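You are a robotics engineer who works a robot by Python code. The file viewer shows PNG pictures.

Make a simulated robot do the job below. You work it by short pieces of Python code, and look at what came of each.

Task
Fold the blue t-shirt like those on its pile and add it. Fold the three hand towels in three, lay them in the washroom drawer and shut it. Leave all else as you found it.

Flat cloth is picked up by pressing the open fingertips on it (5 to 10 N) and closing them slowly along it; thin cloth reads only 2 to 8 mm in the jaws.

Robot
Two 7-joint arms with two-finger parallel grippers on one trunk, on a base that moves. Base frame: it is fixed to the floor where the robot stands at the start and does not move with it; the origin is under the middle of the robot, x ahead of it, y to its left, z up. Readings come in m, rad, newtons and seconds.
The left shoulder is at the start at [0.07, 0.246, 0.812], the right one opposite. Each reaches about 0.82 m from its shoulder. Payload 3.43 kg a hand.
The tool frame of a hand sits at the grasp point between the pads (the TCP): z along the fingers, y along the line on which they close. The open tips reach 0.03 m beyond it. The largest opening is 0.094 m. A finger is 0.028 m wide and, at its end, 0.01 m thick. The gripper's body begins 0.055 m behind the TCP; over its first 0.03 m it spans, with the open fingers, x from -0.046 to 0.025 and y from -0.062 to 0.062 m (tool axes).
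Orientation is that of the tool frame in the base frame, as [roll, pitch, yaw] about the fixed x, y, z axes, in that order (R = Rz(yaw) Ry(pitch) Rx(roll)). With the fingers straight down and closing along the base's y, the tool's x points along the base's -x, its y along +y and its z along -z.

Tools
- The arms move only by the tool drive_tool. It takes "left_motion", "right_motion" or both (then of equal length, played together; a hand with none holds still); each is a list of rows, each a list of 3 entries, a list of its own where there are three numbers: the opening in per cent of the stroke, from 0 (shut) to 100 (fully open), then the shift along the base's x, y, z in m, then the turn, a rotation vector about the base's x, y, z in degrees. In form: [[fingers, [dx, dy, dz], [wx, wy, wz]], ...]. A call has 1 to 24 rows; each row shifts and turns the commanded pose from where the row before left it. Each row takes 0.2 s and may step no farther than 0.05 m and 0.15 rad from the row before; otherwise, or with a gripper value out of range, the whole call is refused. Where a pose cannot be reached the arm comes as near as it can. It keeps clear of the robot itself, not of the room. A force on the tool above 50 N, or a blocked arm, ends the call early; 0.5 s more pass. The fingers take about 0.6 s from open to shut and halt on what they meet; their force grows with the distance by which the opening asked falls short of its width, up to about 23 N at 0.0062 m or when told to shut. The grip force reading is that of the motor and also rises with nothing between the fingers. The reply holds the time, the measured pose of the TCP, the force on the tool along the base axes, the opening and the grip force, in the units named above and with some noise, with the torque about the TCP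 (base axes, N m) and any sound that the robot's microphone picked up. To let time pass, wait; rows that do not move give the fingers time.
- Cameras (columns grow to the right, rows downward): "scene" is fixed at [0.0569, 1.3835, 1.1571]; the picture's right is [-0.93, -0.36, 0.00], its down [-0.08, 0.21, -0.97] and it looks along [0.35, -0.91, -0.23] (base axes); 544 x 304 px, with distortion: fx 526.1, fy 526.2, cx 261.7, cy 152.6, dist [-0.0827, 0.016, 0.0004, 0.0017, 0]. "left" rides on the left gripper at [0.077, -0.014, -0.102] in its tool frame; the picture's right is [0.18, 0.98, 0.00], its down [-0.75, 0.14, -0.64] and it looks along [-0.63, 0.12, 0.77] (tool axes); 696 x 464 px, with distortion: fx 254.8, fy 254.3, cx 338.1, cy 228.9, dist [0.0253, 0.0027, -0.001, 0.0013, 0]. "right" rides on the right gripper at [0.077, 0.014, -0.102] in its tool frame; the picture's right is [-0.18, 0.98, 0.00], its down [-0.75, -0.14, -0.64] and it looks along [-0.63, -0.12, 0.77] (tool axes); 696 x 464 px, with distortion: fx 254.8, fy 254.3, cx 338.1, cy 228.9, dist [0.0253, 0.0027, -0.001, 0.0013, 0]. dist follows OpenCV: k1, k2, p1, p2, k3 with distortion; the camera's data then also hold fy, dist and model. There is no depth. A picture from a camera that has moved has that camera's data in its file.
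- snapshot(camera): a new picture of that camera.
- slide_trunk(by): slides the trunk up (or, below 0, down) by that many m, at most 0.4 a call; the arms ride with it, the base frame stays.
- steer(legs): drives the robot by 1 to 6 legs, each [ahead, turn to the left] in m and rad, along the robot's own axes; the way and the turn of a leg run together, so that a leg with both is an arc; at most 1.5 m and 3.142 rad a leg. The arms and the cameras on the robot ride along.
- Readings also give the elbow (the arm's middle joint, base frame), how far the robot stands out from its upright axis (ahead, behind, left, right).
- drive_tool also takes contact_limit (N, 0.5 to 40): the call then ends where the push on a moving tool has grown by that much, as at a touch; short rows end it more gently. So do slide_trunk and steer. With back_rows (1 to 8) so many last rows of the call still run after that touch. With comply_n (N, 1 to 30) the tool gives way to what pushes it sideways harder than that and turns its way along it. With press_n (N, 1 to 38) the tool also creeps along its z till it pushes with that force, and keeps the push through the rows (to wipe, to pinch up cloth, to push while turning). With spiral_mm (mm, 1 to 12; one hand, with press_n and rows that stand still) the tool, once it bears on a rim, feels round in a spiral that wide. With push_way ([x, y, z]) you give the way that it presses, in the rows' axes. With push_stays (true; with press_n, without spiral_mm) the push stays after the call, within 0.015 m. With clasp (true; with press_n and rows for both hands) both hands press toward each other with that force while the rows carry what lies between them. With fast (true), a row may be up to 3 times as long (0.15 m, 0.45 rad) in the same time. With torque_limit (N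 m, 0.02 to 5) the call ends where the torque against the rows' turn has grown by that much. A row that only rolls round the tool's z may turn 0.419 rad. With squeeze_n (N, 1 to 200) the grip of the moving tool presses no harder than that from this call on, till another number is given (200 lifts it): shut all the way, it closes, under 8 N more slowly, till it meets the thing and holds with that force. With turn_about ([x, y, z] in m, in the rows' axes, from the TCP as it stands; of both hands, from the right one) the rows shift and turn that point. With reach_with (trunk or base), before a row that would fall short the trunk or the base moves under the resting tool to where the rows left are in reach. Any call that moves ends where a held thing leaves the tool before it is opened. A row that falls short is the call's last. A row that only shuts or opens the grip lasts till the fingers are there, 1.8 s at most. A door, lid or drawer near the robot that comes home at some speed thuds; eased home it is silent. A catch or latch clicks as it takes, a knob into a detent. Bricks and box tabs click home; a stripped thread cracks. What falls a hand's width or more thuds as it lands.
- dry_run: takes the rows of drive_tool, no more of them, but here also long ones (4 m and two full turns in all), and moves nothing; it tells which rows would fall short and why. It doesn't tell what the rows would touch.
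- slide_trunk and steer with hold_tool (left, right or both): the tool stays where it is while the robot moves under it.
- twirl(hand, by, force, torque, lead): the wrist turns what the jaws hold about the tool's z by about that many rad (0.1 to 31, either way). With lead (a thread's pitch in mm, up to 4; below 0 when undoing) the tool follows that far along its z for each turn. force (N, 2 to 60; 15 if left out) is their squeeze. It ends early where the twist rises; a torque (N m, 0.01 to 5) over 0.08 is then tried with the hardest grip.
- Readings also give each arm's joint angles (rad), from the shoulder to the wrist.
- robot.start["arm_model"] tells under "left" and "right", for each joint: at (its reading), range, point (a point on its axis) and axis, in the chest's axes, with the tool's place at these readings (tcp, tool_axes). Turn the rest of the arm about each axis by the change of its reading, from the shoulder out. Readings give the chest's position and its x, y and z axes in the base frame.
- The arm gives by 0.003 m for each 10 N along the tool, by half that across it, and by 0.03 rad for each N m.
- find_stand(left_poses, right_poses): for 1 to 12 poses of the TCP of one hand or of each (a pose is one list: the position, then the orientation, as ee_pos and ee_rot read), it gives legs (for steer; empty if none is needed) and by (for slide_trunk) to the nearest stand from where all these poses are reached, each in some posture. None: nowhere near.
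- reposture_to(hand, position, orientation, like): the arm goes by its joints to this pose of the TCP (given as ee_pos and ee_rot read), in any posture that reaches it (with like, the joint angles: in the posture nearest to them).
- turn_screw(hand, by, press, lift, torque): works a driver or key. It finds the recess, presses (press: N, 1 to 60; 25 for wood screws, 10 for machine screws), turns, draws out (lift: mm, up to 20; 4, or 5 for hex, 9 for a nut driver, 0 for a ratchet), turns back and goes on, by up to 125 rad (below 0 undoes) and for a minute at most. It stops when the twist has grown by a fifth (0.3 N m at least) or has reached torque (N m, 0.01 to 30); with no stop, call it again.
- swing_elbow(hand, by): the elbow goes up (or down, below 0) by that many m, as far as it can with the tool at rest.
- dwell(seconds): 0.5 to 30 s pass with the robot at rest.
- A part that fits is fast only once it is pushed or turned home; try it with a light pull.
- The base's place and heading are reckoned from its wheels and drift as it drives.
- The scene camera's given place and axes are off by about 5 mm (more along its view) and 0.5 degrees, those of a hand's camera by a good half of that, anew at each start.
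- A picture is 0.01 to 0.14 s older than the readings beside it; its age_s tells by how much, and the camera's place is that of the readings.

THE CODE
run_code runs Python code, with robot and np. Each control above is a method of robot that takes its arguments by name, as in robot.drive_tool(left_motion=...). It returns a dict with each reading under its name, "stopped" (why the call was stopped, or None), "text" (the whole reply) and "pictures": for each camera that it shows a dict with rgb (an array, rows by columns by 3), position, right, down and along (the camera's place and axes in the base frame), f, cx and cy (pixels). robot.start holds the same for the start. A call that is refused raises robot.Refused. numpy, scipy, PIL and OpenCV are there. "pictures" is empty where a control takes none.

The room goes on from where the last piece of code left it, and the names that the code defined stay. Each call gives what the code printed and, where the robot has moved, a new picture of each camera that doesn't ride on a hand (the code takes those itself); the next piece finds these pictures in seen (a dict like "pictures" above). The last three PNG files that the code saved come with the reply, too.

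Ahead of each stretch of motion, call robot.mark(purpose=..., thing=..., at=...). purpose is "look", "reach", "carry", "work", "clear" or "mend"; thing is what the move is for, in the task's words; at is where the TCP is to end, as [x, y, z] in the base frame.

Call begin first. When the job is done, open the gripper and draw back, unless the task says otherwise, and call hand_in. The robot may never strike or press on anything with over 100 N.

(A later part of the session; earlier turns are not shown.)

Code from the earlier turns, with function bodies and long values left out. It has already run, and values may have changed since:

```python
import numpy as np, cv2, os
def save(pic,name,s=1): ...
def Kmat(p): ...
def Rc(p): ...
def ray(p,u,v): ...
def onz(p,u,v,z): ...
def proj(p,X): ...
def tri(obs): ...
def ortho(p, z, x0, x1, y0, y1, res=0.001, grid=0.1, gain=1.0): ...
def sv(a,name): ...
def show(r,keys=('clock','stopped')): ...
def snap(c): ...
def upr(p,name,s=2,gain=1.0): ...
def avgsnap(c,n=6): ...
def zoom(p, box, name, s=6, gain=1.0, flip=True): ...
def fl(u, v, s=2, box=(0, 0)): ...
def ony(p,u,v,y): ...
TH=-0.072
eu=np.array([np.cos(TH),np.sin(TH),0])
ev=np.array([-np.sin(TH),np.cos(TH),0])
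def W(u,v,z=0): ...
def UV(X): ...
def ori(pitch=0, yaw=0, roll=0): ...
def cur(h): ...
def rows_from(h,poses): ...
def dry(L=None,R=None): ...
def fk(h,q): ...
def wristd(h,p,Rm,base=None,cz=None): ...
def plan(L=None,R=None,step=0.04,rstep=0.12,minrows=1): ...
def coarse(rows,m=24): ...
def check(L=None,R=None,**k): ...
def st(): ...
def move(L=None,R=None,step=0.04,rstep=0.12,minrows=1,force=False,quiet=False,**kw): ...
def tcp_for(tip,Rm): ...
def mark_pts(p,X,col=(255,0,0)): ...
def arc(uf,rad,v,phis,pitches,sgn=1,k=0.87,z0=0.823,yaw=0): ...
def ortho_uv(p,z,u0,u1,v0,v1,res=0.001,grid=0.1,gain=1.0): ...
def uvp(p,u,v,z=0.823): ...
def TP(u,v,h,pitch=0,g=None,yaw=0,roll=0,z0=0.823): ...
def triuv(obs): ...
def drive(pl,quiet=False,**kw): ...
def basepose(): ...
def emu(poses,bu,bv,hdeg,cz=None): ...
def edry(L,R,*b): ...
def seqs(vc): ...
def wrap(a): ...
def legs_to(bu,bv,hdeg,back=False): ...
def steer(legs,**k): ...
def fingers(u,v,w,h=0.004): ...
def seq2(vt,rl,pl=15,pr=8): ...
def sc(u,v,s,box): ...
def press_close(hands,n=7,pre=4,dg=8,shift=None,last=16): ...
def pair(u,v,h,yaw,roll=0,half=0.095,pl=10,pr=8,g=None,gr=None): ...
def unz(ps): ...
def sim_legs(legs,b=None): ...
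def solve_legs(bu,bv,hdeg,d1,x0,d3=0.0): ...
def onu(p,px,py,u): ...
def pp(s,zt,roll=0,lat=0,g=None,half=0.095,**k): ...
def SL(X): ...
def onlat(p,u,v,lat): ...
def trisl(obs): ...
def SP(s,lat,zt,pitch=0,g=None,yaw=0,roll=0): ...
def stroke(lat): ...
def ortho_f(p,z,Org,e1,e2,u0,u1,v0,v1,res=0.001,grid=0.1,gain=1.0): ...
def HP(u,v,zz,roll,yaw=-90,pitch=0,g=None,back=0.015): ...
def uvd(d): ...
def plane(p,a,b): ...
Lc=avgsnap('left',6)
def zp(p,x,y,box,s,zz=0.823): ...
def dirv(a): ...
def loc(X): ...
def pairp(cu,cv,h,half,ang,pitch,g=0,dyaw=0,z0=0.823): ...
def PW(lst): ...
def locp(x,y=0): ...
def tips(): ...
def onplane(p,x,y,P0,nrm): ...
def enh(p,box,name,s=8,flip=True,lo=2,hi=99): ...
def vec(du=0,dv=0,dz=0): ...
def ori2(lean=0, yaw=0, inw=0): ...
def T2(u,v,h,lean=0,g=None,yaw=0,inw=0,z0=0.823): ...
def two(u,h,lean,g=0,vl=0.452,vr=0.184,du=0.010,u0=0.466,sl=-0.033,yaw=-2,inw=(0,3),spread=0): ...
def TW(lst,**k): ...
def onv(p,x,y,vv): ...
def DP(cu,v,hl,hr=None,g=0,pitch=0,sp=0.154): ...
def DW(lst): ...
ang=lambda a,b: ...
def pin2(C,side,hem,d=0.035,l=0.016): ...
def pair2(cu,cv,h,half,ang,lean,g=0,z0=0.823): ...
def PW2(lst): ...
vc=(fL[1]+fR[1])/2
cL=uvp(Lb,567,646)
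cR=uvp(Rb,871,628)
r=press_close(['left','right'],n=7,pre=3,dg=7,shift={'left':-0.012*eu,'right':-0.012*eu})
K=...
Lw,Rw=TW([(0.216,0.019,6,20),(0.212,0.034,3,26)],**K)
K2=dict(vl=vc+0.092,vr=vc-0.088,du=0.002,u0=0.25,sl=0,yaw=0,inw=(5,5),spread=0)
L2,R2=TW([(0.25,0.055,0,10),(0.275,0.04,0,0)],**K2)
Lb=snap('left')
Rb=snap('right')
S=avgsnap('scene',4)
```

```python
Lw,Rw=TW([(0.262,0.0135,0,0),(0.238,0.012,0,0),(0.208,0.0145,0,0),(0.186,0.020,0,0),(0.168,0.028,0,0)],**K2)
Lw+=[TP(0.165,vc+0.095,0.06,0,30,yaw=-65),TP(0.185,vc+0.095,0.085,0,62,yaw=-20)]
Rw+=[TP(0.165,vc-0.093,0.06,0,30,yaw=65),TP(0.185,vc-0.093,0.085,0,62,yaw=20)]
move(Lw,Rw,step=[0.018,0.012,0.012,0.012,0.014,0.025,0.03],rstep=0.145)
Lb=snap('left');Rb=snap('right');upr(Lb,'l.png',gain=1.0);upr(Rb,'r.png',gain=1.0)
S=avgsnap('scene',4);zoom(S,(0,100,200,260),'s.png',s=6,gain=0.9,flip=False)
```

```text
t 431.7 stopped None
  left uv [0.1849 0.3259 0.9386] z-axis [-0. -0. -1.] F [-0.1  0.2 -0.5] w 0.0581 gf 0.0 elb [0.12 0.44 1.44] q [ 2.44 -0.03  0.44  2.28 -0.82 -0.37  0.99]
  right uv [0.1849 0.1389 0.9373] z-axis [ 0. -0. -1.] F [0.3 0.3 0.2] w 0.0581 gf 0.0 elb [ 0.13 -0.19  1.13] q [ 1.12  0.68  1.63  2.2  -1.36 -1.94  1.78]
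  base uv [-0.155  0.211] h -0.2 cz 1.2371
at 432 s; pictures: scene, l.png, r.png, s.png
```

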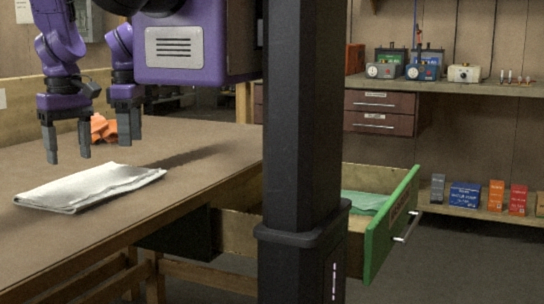

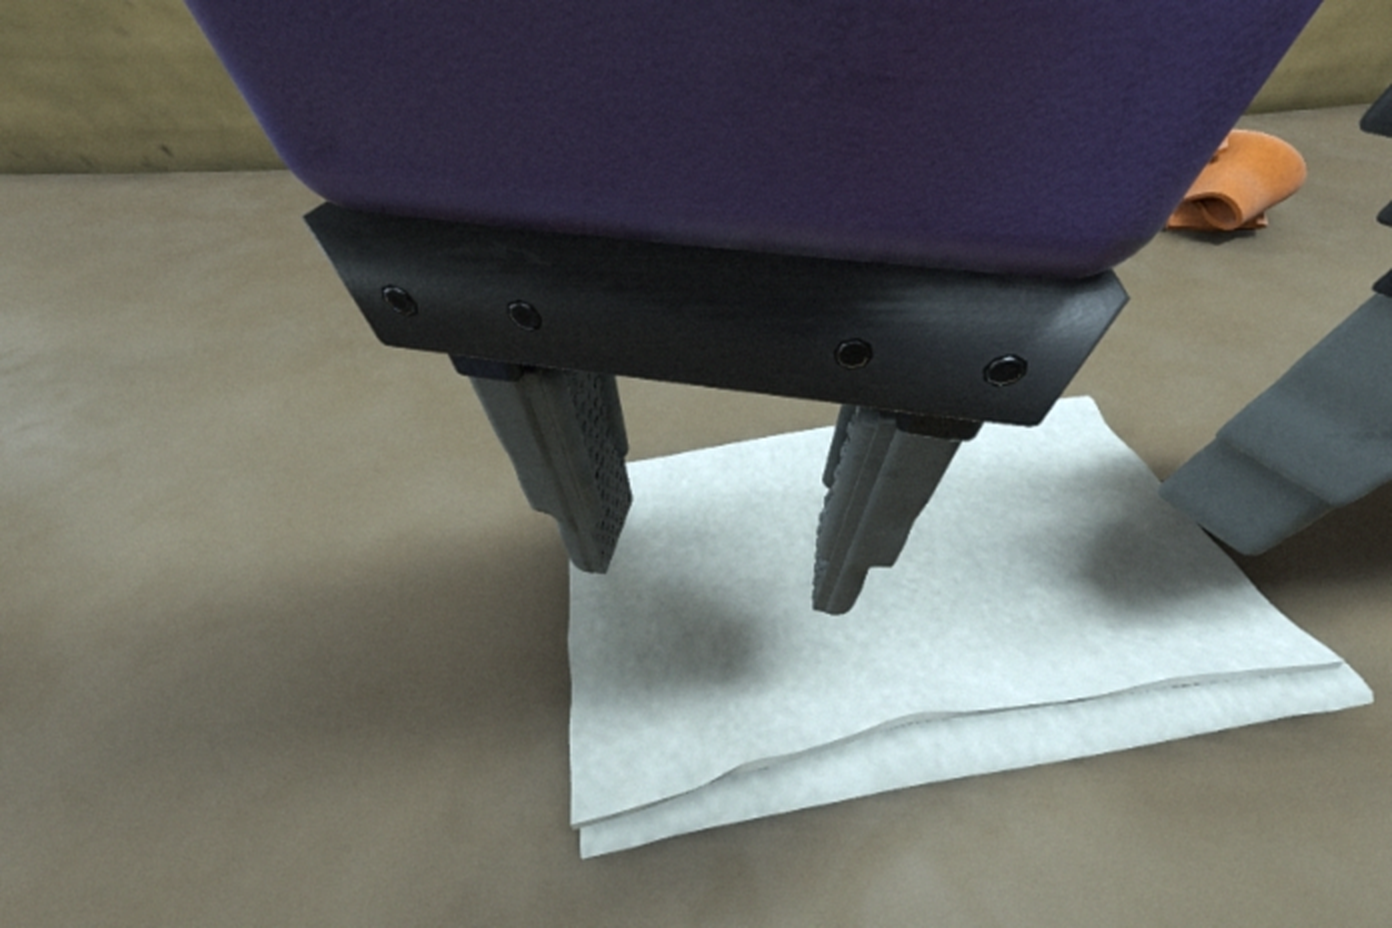

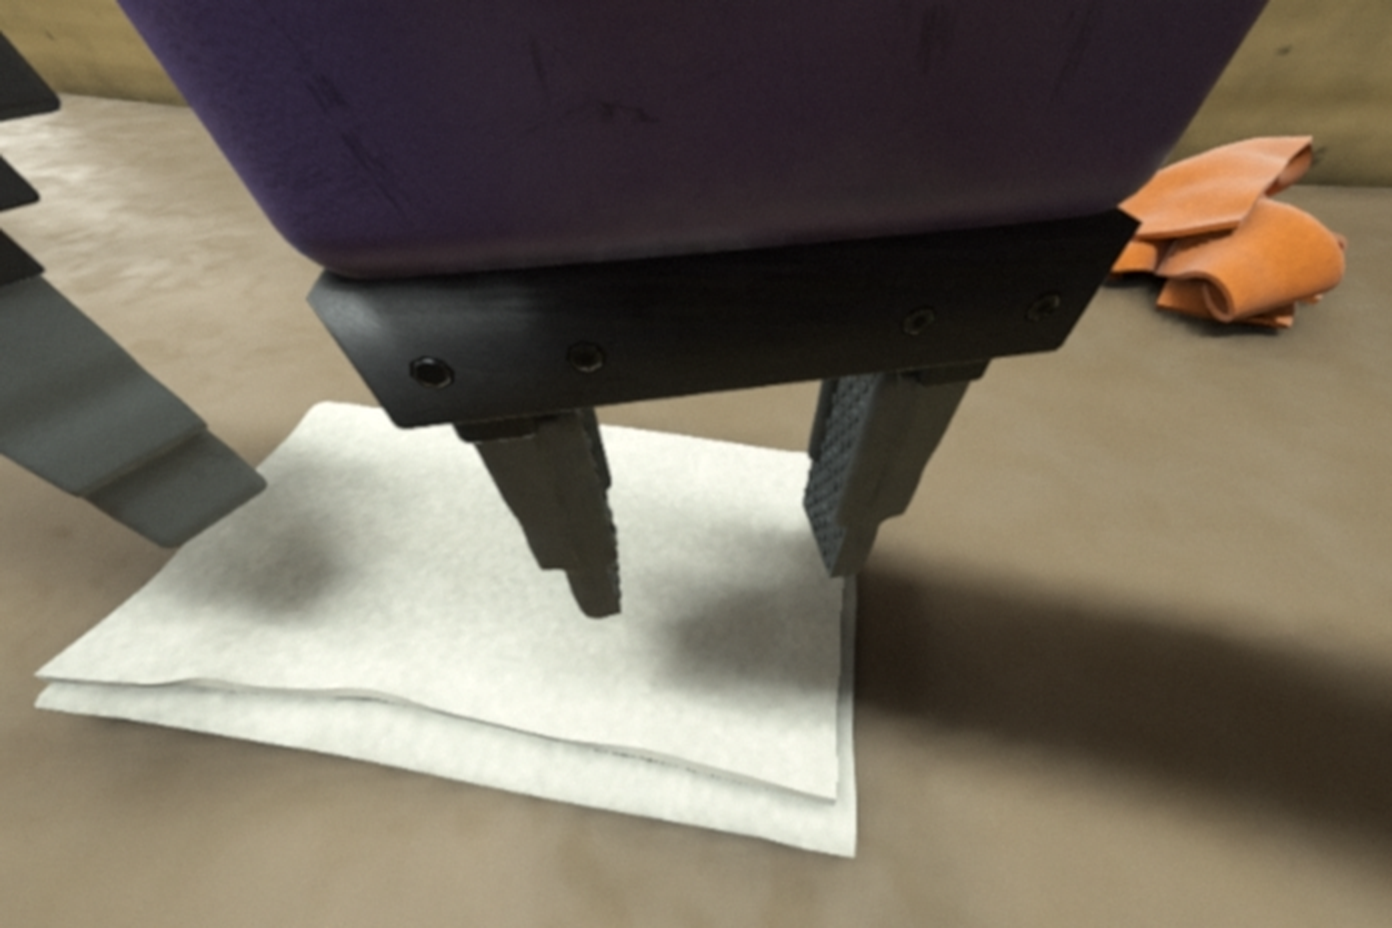

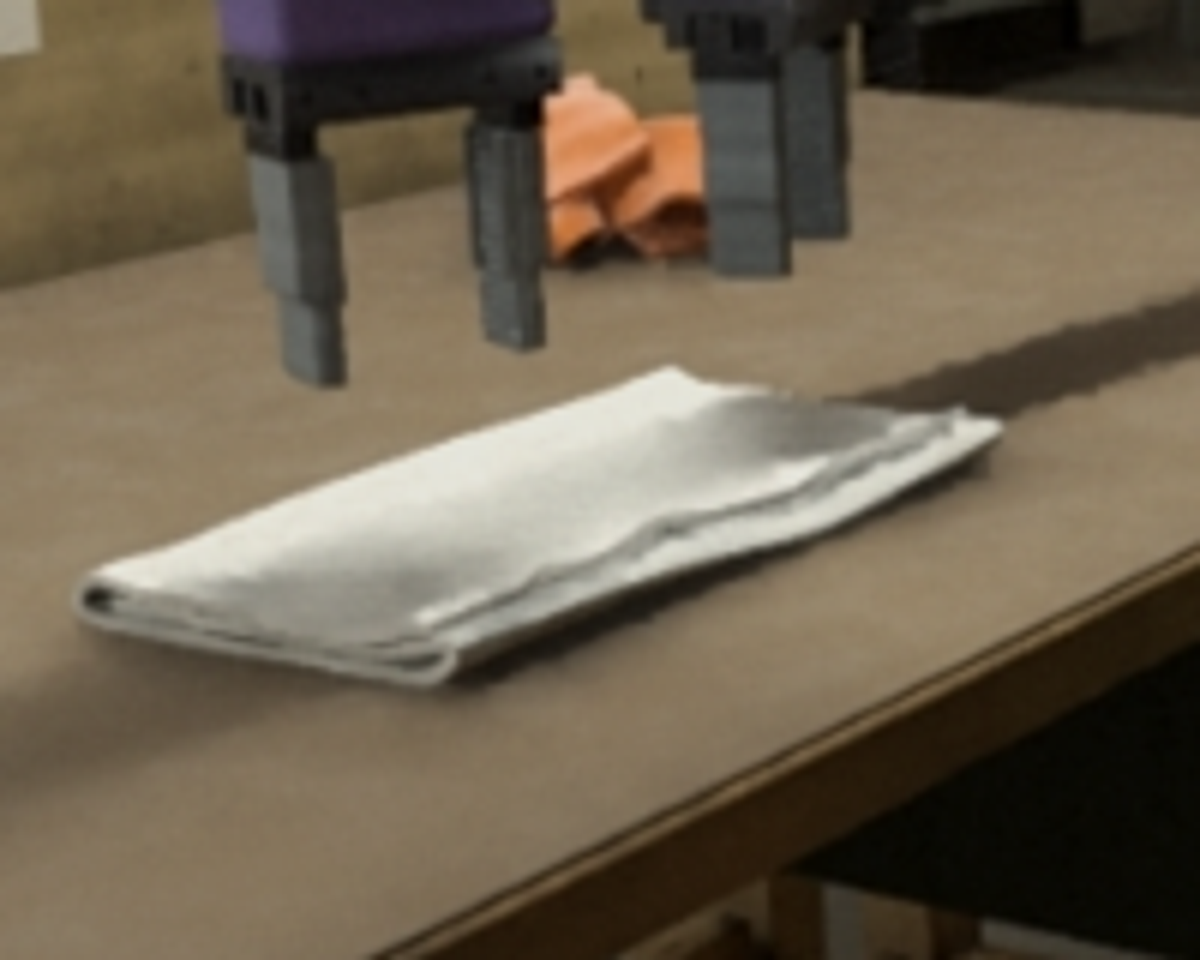

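```python
pts=[((571,824),(36,674)),((582,858),(35,708)),((1343,661),(835,798)),((1374,700),(855,856))]
T_=[triuv([(Lb,*fl(*a)),(Rb,*fl(*b_))]) for a,b_ in pts];print(T_)
print('far',uvp(Lb,1090,397,0.835),uvp(Rb,320,403,0.835),'hem mid',uvp(Lb,730,772,0.838),uvp(Rb,680,762,0.838))
robot.mark(purpose='reach',thing='white hand towel',at=[float(x) for x in W(0.17,0.33,0.86)])
hl,hr=T_[0][0],T_[2][0];vl=T_[1][0][1]-0.051;vr=T_[3][0][1]+0.053
ul=uvp(Lb,730,772,0.838)[0]+0.015;ur=uvp(Rb,680,762,0.838)[0]+0.016;print(ul,vl,ur,vr)
Lw=[TP(ul,vl,0.017,0,62,yaw=0)];Rw=[TP(ur,vr,0.017,0,62,yaw=0)]
move(Lw,Rw,step=0.022)
Lb=snap('left');Rb=snap('right');upr(Lb,'l.png',gain=1.0);upr(Rb,'r.png',gain=1.0)
```

```text
[(array([0.1332, 0.3805, 0.8393]), [0.0006, 0.0006]), (array([0.1242, 0.3783, 0.8319]), [0.0003, 0.0003]), (array([0.139 , 0.0914, 0.8407]), [0.0, 0.0]), (array([0.1262, 0.0835, 0.832 ]), [0.0003, 0.0003])]
far [0.294 0.082] [0.286 0.384] hem mid [0.138 0.327] [0.141 0.143]
0.15300000000000002 0.32730000000000004 0.15699999999999997 0.1365
t 433.6 stopped None
  left uv [0.1532 0.3276 0.8692] z-axis [-0.  0. -1.] F [ 0.8  0.  -0.3] w 0.0581 gf 0.1 elb [0.18 0.46 1.37] q [ 2.13  0.04  0.45  2.26 -1.61 -0.47  2.1 ]
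  right uv [0.1573 0.1367 0.8704] z-axis [ 0. -0. -1.] F [0.9 0.2 0.1] w 0.0581 gf 0.0 elb [ 0.12 -0.19  1.1 ] q [ 0.98  0.68  1.53  2.17 -1.61 -1.82  2.09]
  base uv [-0.155  0.211] h -0.2 cz 1.237
at 434 s; pictures: scene, l.png, r.png
```

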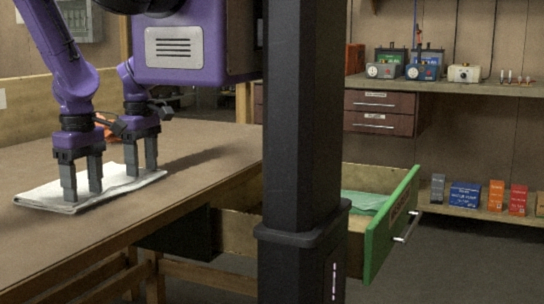

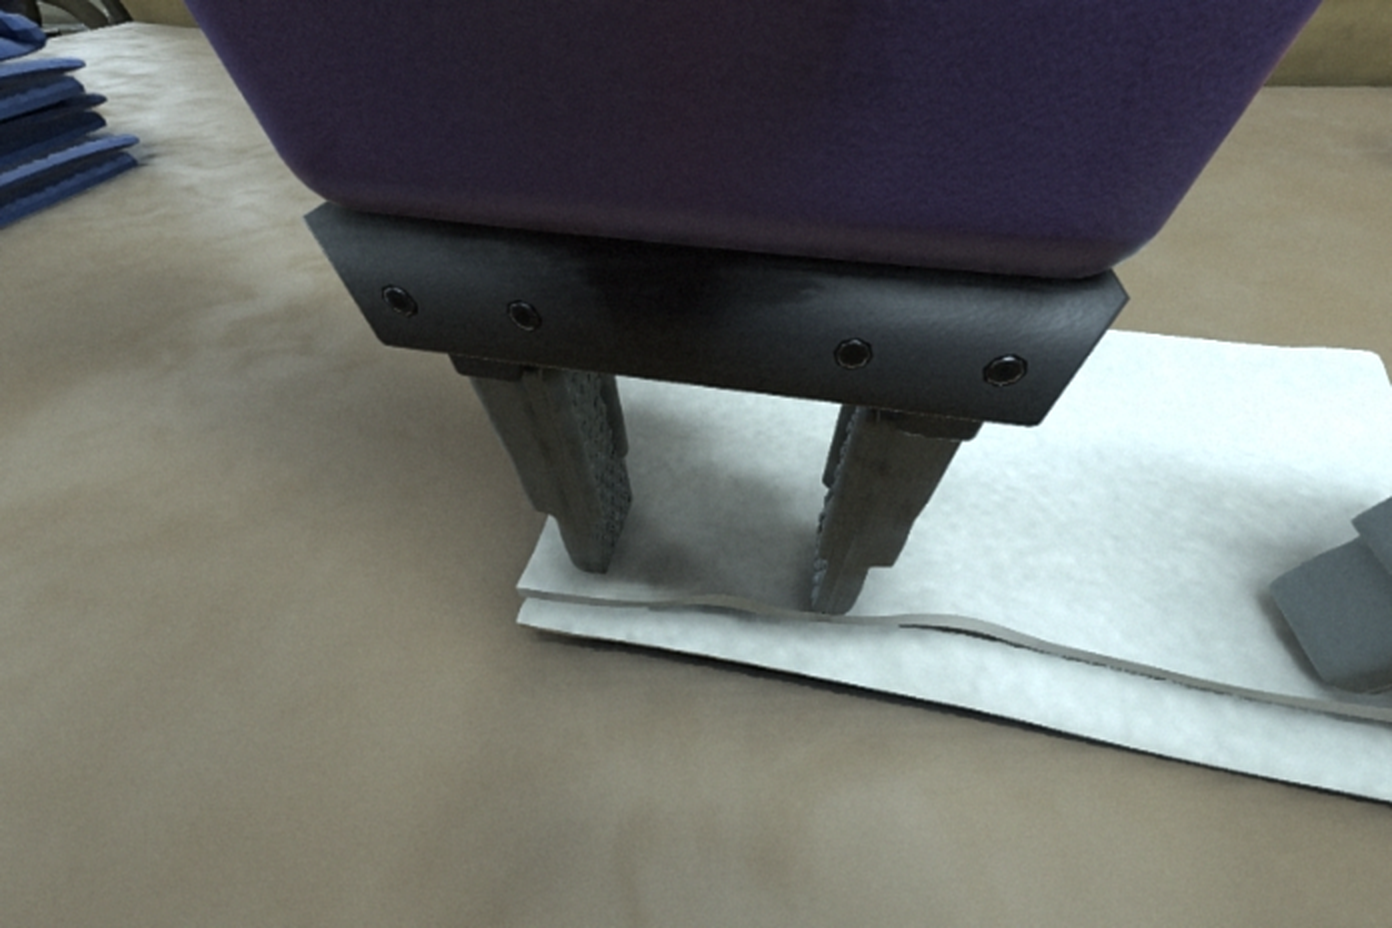

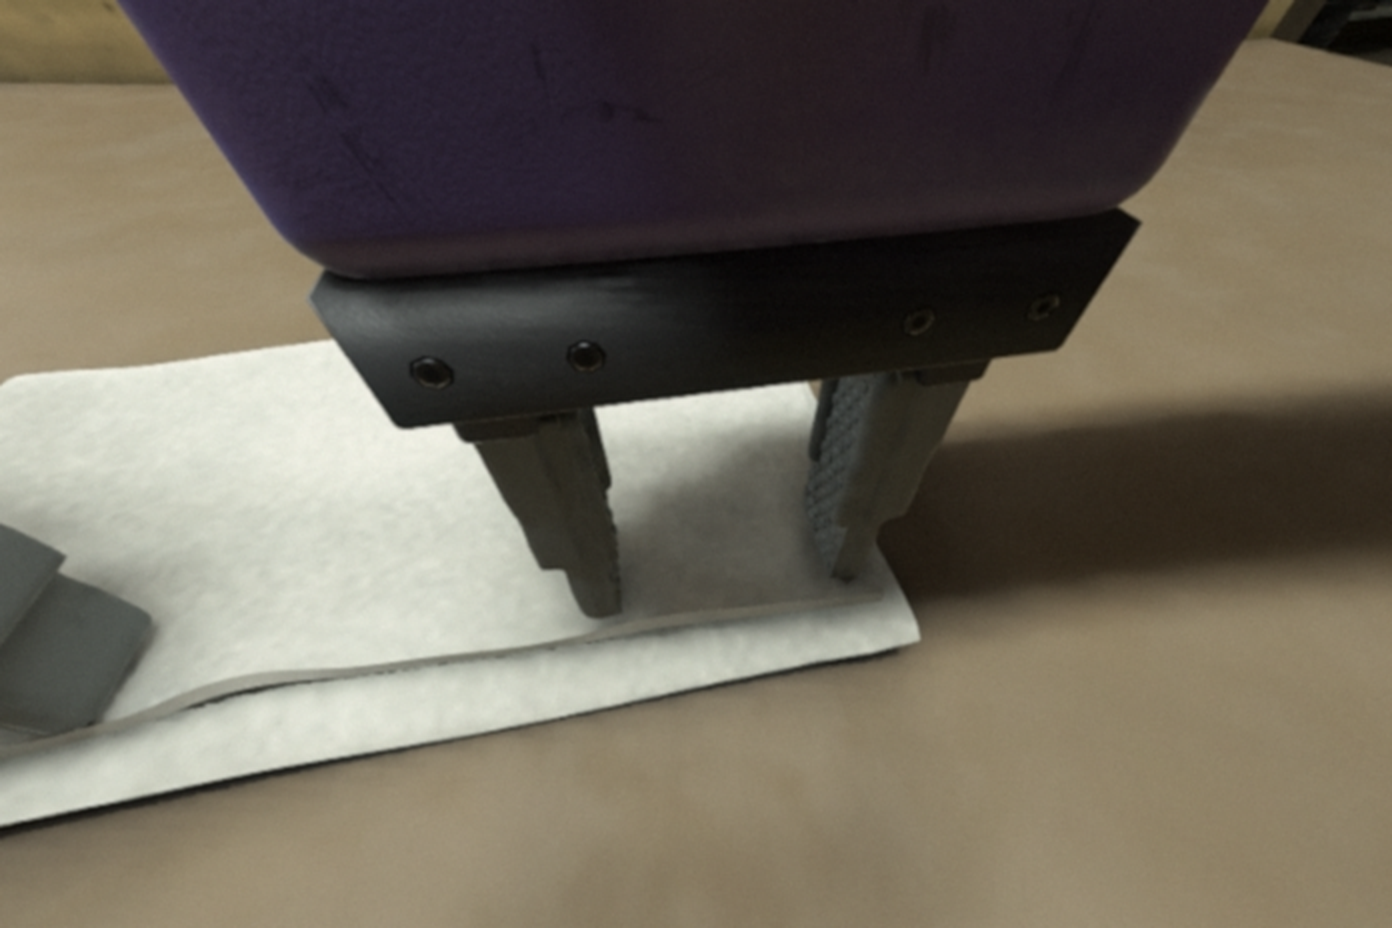

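```python
r=press_close(['left','right'],n=8,pre=4,dg=8,shift={'left':-0.017*ev,'right':0.017*ev},last=22)
if min(r['left_gripper_width'],r['right_gripper_width'])>0.010:
    robot.mark(purpose='carry',thing='white hand towel',at=[float(x) for x in W(-0.085,-0.173,0.69)])
    Lw,Rw=PW([(0.165,0.232,0.045,0.078,1,0),(0.215,0.222,0.125,0.078,0.5,-2),(0.27,0.205,0.18,0.078,0,-2)])
    move(Lw,Rw,step=[0.02,0.025,0.03])
    Lb=snap('left');upr(Lb,'l0.png',gain=1.0)
    steer([[0,float(TH-np.pi/2-basepose()[2])]])
Lb=snap('left');Rb=snap('right');upr(Lb,'l.png',gain=1.0);upr(Rb,'r.png',gain=1.0)
```

```text
pressed [('left', 0.861, [1.4, 0.6, 5.6]), ('right', 0.8605, [1.4, -0.5, 6.6])]
t 438.1 stopped None
  left uv [0.1522 0.3104 0.86  ] z-axis [ 0.  0. -1.] F [0.9 2.5 8.6] w 0.0133 gf 22.4 elb [0.18 0.44 1.36] q [ 2.09 -0.01  0.48  2.21 -1.61 -0.48  2.14]
  right uv [0.1563 0.1539 0.8604] z-axis [ 0.01 -0.   -1.  ] F [ 0.4 -1.1  7.3] w 0.0125 gf 21.9 elb [ 0.12 -0.18  1.1 ] q [ 0.98  0.61  1.5   2.13 -1.64 -1.8   2.12]
  base uv [-0.155  0.211] h -0.2 cz 1.237
t 440.6 stopped None
  left uv [0.2716 0.2823 1.0308] z-axis [-0.03  0.   -1.  ] F [ 0.3  0.3 -0.7] w 0.0133 gf 22.9 elb [0.14 0.53 1.41] q [ 2.29  0.31  0.78  1.94 -0.65 -1.1   1.43]
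  right uv [0.2711 0.127  1.0309] z-axis [-0.04  0.   -1.  ] F [ 0.7 -0.1 -0.6] w 0.0125 gf 21.5 elb [ 0.16 -0.19  1.19] q [ 1.37  0.65  1.73  1.96 -0.97 -2.07  1.99]
  base uv [-0.155  0.211] h -0.2 cz 1.2372
t 445.6 stopped None
  left uv [-0.0796 -0.2124  1.0307] z-axis [-0.    0.03 -1.  ] F [ 0.  -0.4 -1. ] w 0.0129 gf 23.4 elb [ 0.16 -0.08  1.41] q [ 2.29  0.31  0.77  1.94 -0.65 -1.1   1.42]
  right uv [-0.2358 -0.2139  1.0303] z-axis [ 0.    0.04 -1.  ] F [ 0.1 -0.5 -0.3] w 0.0118 gf 19.9 elb [-0.55 -0.1   1.19] q [ 1.37  0.65  1.73  1.96 -0.97 -2.06  1.99]
  base uv [-0.153  0.214] h -89.8 cz 1.2372
at 446 s; pictures: scene, l0.png, l.png, r.png
```

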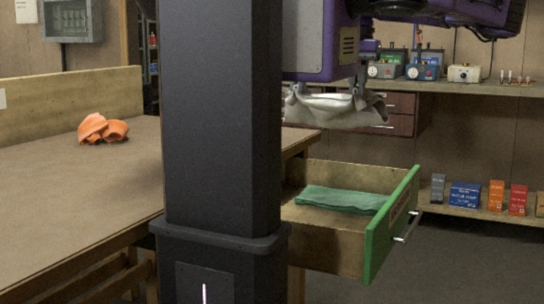

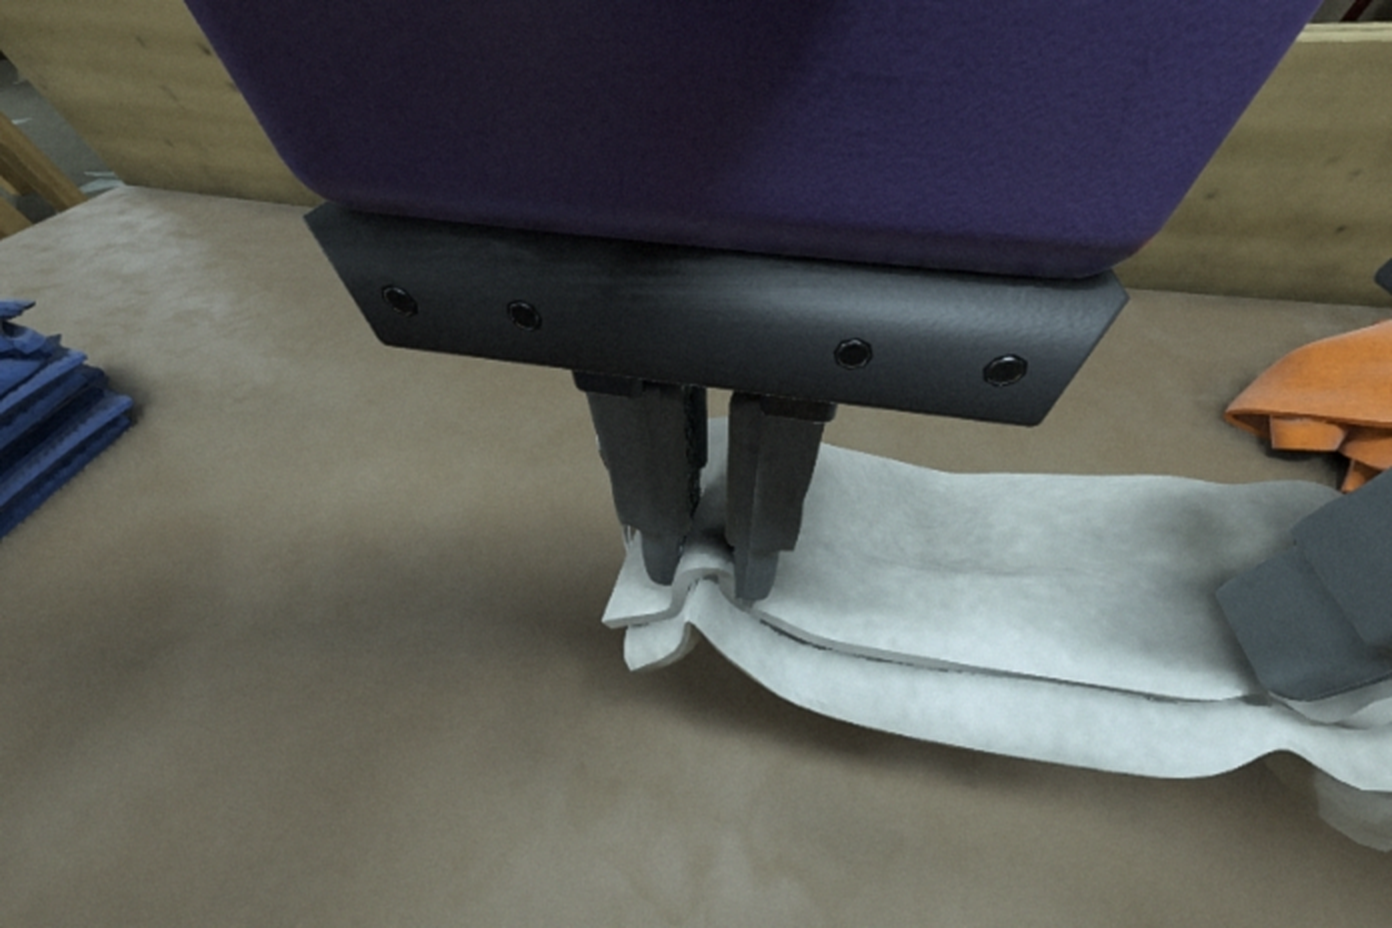

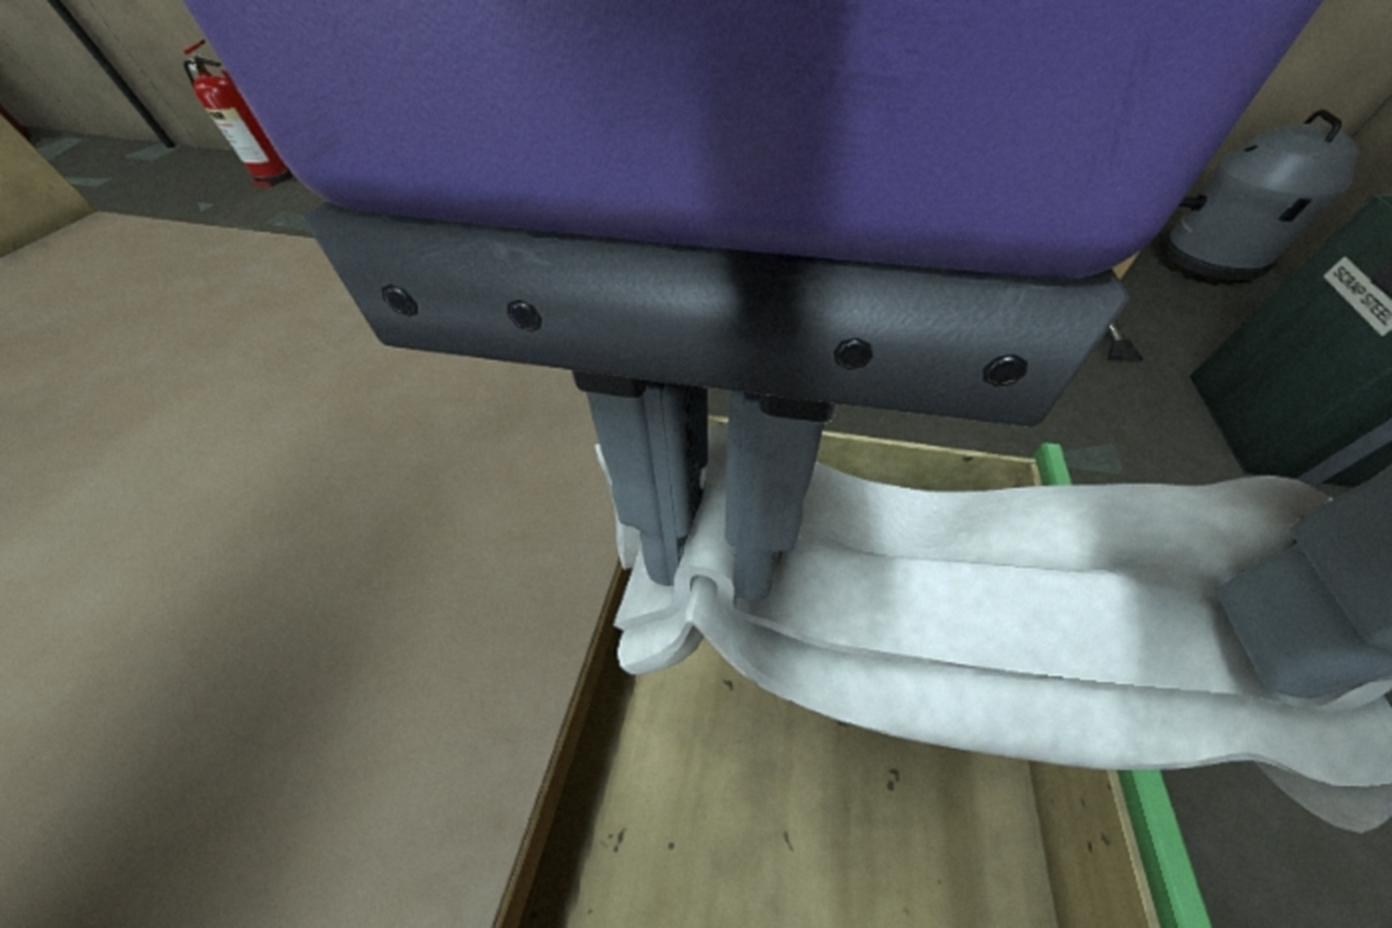

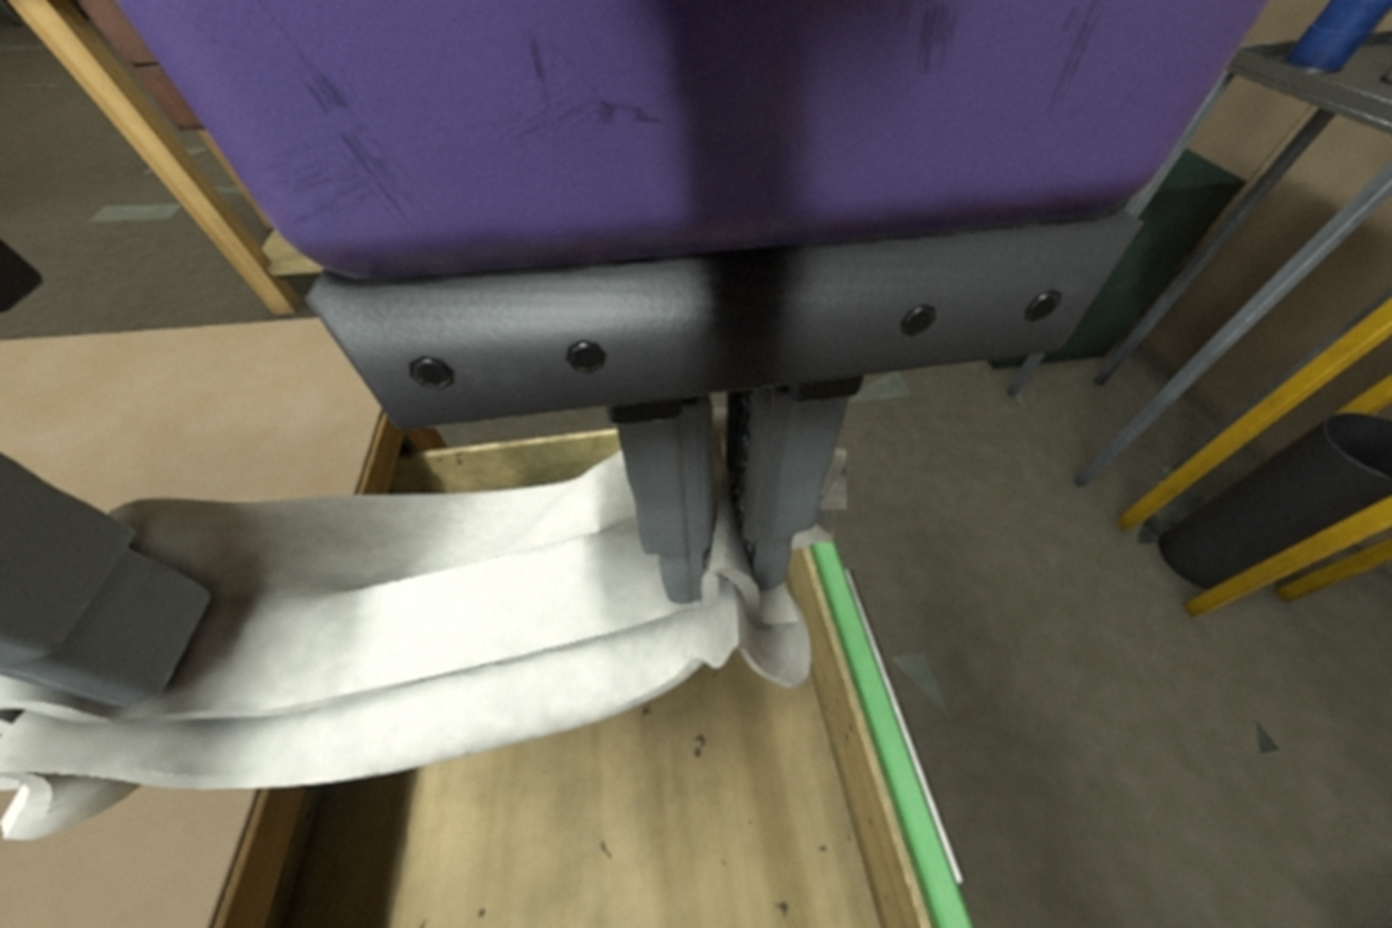

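```python
print('table edge',uvp(Lb,617,565,0.819),uvp(Lb,493,925,0.819),uvp(Rb,212,925,0.819),'front inner top',uvp(Lb,1106,772,0.75),uvp(Lb,1147,925,0.75),uvp(Rb,922,925,0.75))
print('knot',uvp(Lb,728,684,0.651),uvp(Lb,893,780,0.651),uvp(Rb,699,745,0.651),'was',uvp(Lc,783,603,0.651),uvp(Lc,910,692,0.651))
def DW(lst,sp=0.155):
    P=[DP(*a,sp=sp) for a in lst];return [p[0] for p in P],[p[1] for p in P]
Lw,Rw=DW([(-0.162,-0.22,0.22),(-0.166,-0.228,0.105),(-0.169,-0.203,0.07,0.065),(-0.171,-0.182,0.056,0.044)])
move(Lw,Rw,step=[0.04,0.03,0.018,0.014])
Lb=snap('left');Rb=snap('right');upr(Lb,'l.png',gain=1.0);upr(Rb,'r.png',gain=1.0)
S=avgsnap('scene',4);zoom(S,(270,120,420,250),'s.png',s=8,gain=1.2,flip=False)
```

```text
table edge [ 0.002 -0.287] [ 0.002 -0.103] [-0.002 -0.164] front inner top [-0.332 -0.237] [-0.331 -0.165] [-0.334 -0.096]
knot [-0.081 -0.269] [-0.225 -0.222] [-0.227 -0.22 ] was [-0.077 -0.271] [-0.221 -0.224]
t 449.5 stopped None
  left uv [-0.0937 -0.1817  0.7369] z-axis [-0.  0. -1.] F [ 0.  -0.5 -0.3] w 0.0129 gf 22.7 elb [ 0.05 -0.14  1.23] q [ 1.63 -0.11  0.44  1.55 -1.26 -0.5   1.64]
  right uv [-0.2489 -0.1818  0.7249] z-axis [ 0. -0. -1.] F [ 0.1 -0.6  0. ] w 0.0118 gf 19.3 elb [-0.52 -0.04  1.05] q [ 0.78  0.55  1.58  1.59 -1.88 -1.43  1.59]
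  base uv [-0.153  0.214] h -89.7 cz 1.2377
at 449 s; pictures: scene, l.png, r.png, s.png
```

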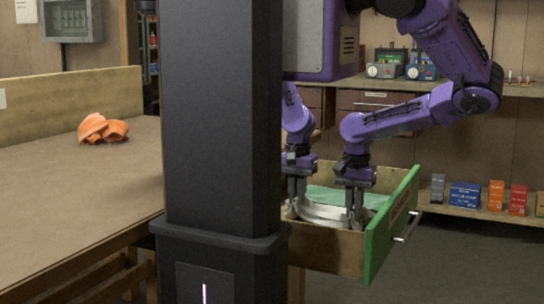

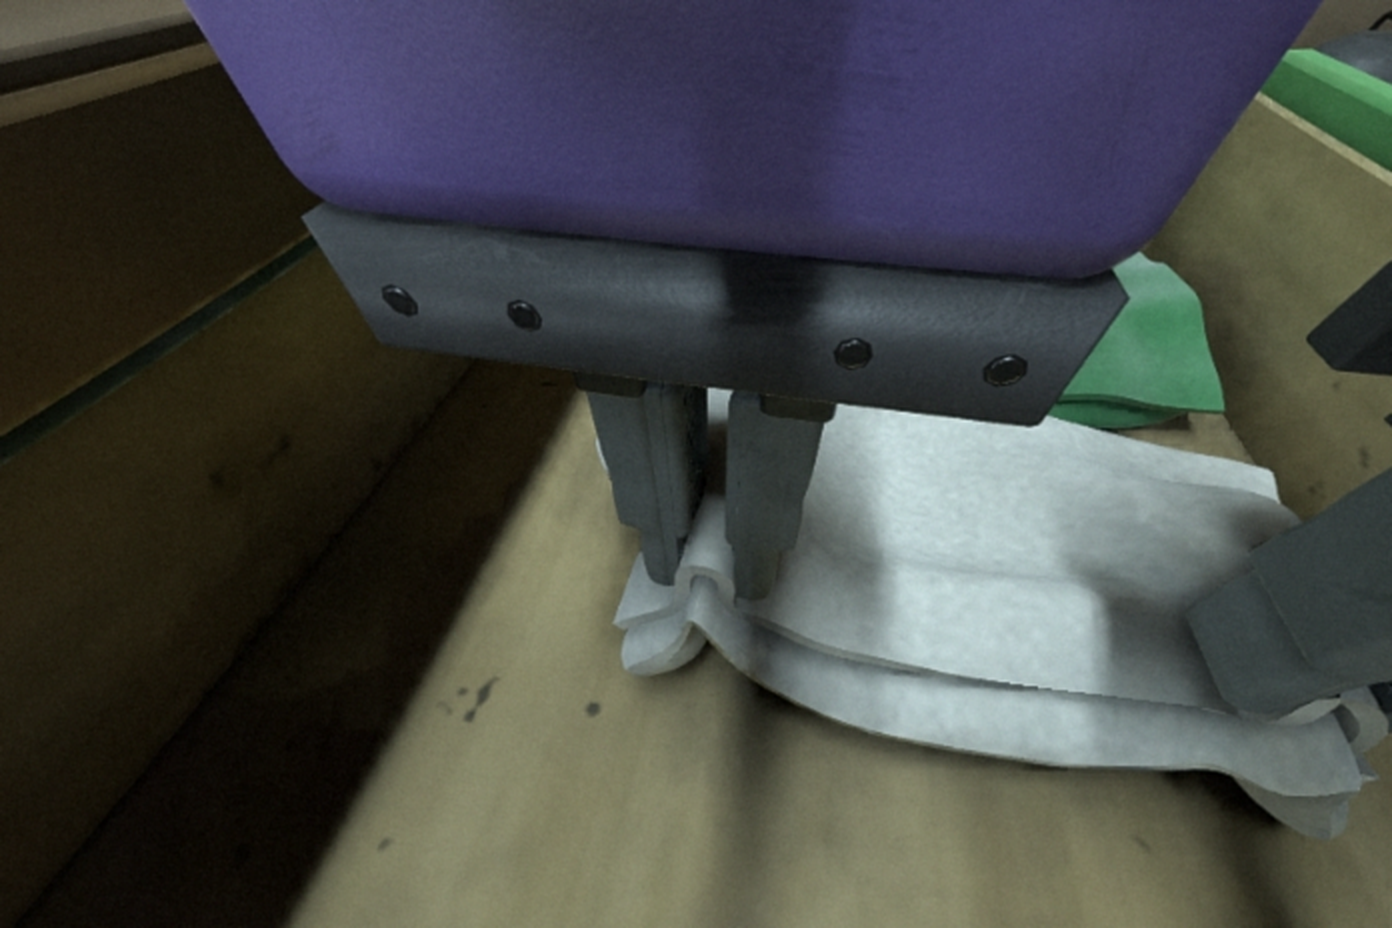

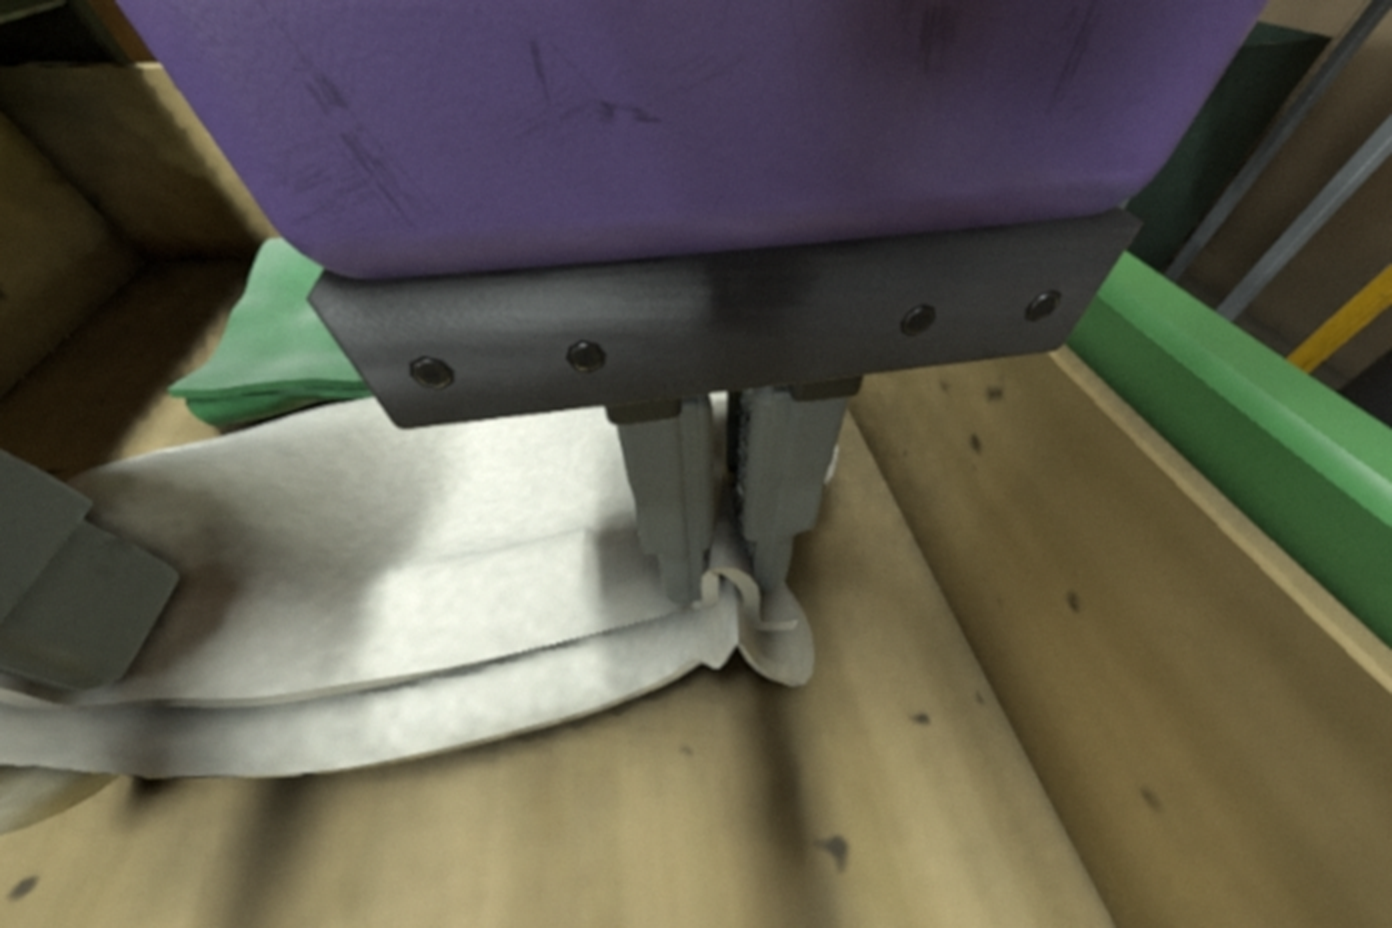

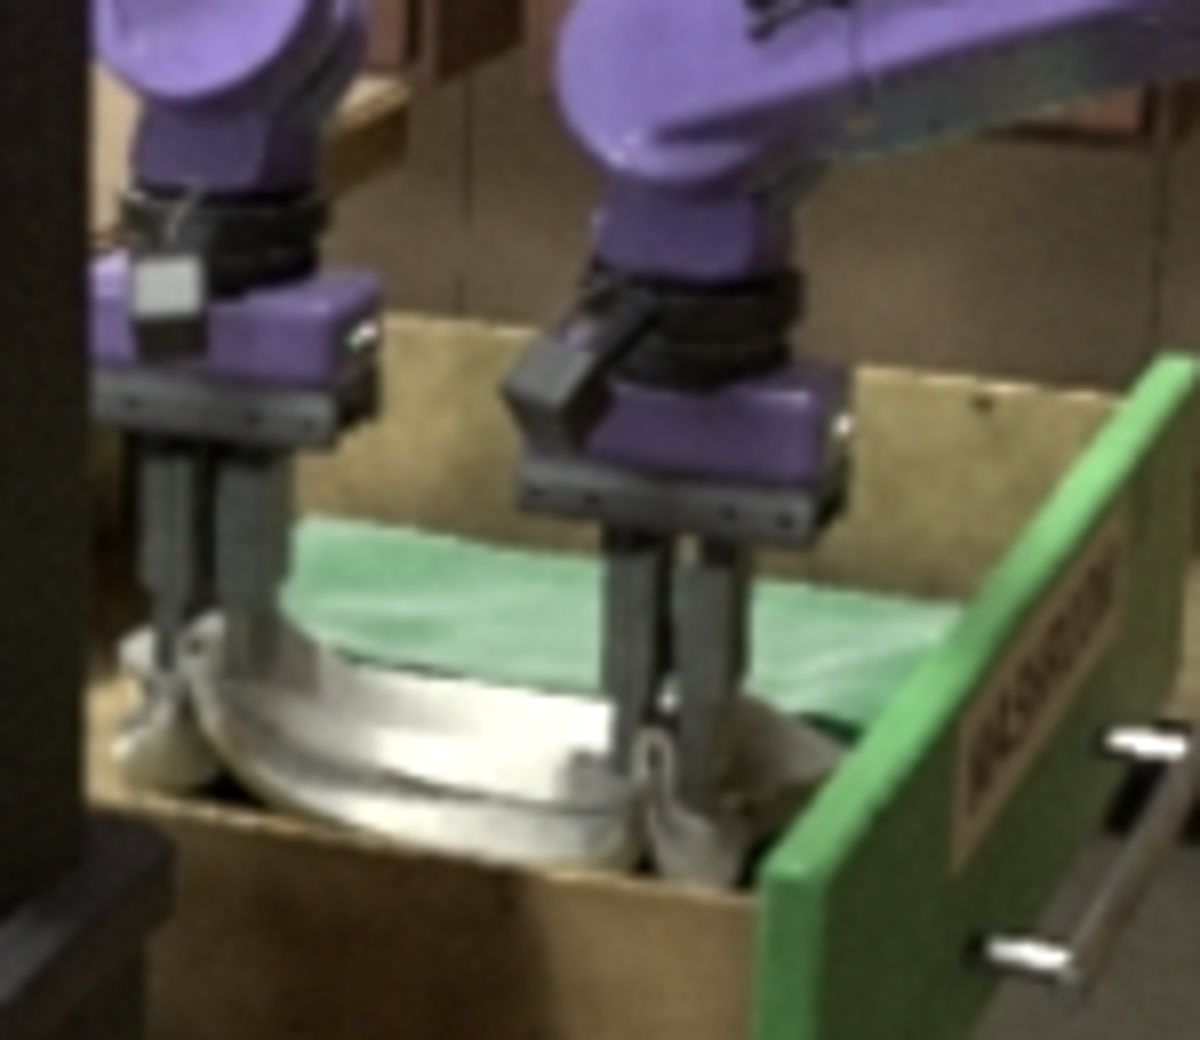

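```python
Lw,Rw=DW([(-0.172,-0.179,0.048,0.036),(-0.152,-0.177,0.042,0.016),(-0.152,-0.177,0.033,0.015),(-0.174,-0.176,0.013,0.013)])
move(Lw,Rw,step=0.012)
Lb=snap('left');Rb=snap('right');upr(Lb,'l0.png',gain=1.0);upr(Rb,'r0.png',gain=1.0)
```

```text
t 451.4 stopped None
  left uv [-0.0961 -0.176   0.694 ] z-axis [-0. -0. -1.] F [0.7 0.  0.7] w 0.0129 gf 22.9 elb [ 0.04 -0.14  1.19] q [ 1.49 -0.15  0.4   1.42 -1.29 -0.48  1.62]
  right uv [-0.2504 -0.1756  0.696 ] z-axis [ 0.  0. -1.] F [ 2.  -0.7  5.8] w 0.0118 gf 19.5 elb [-0.52 -0.04  1.04] q [ 0.74  0.52  1.57  1.51 -1.93 -1.35  1.55]
  base uv [-0.153  0.214] h -89.7 cz 1.2378
at 451 s; pictures: scene, l0.png, r0.png
```

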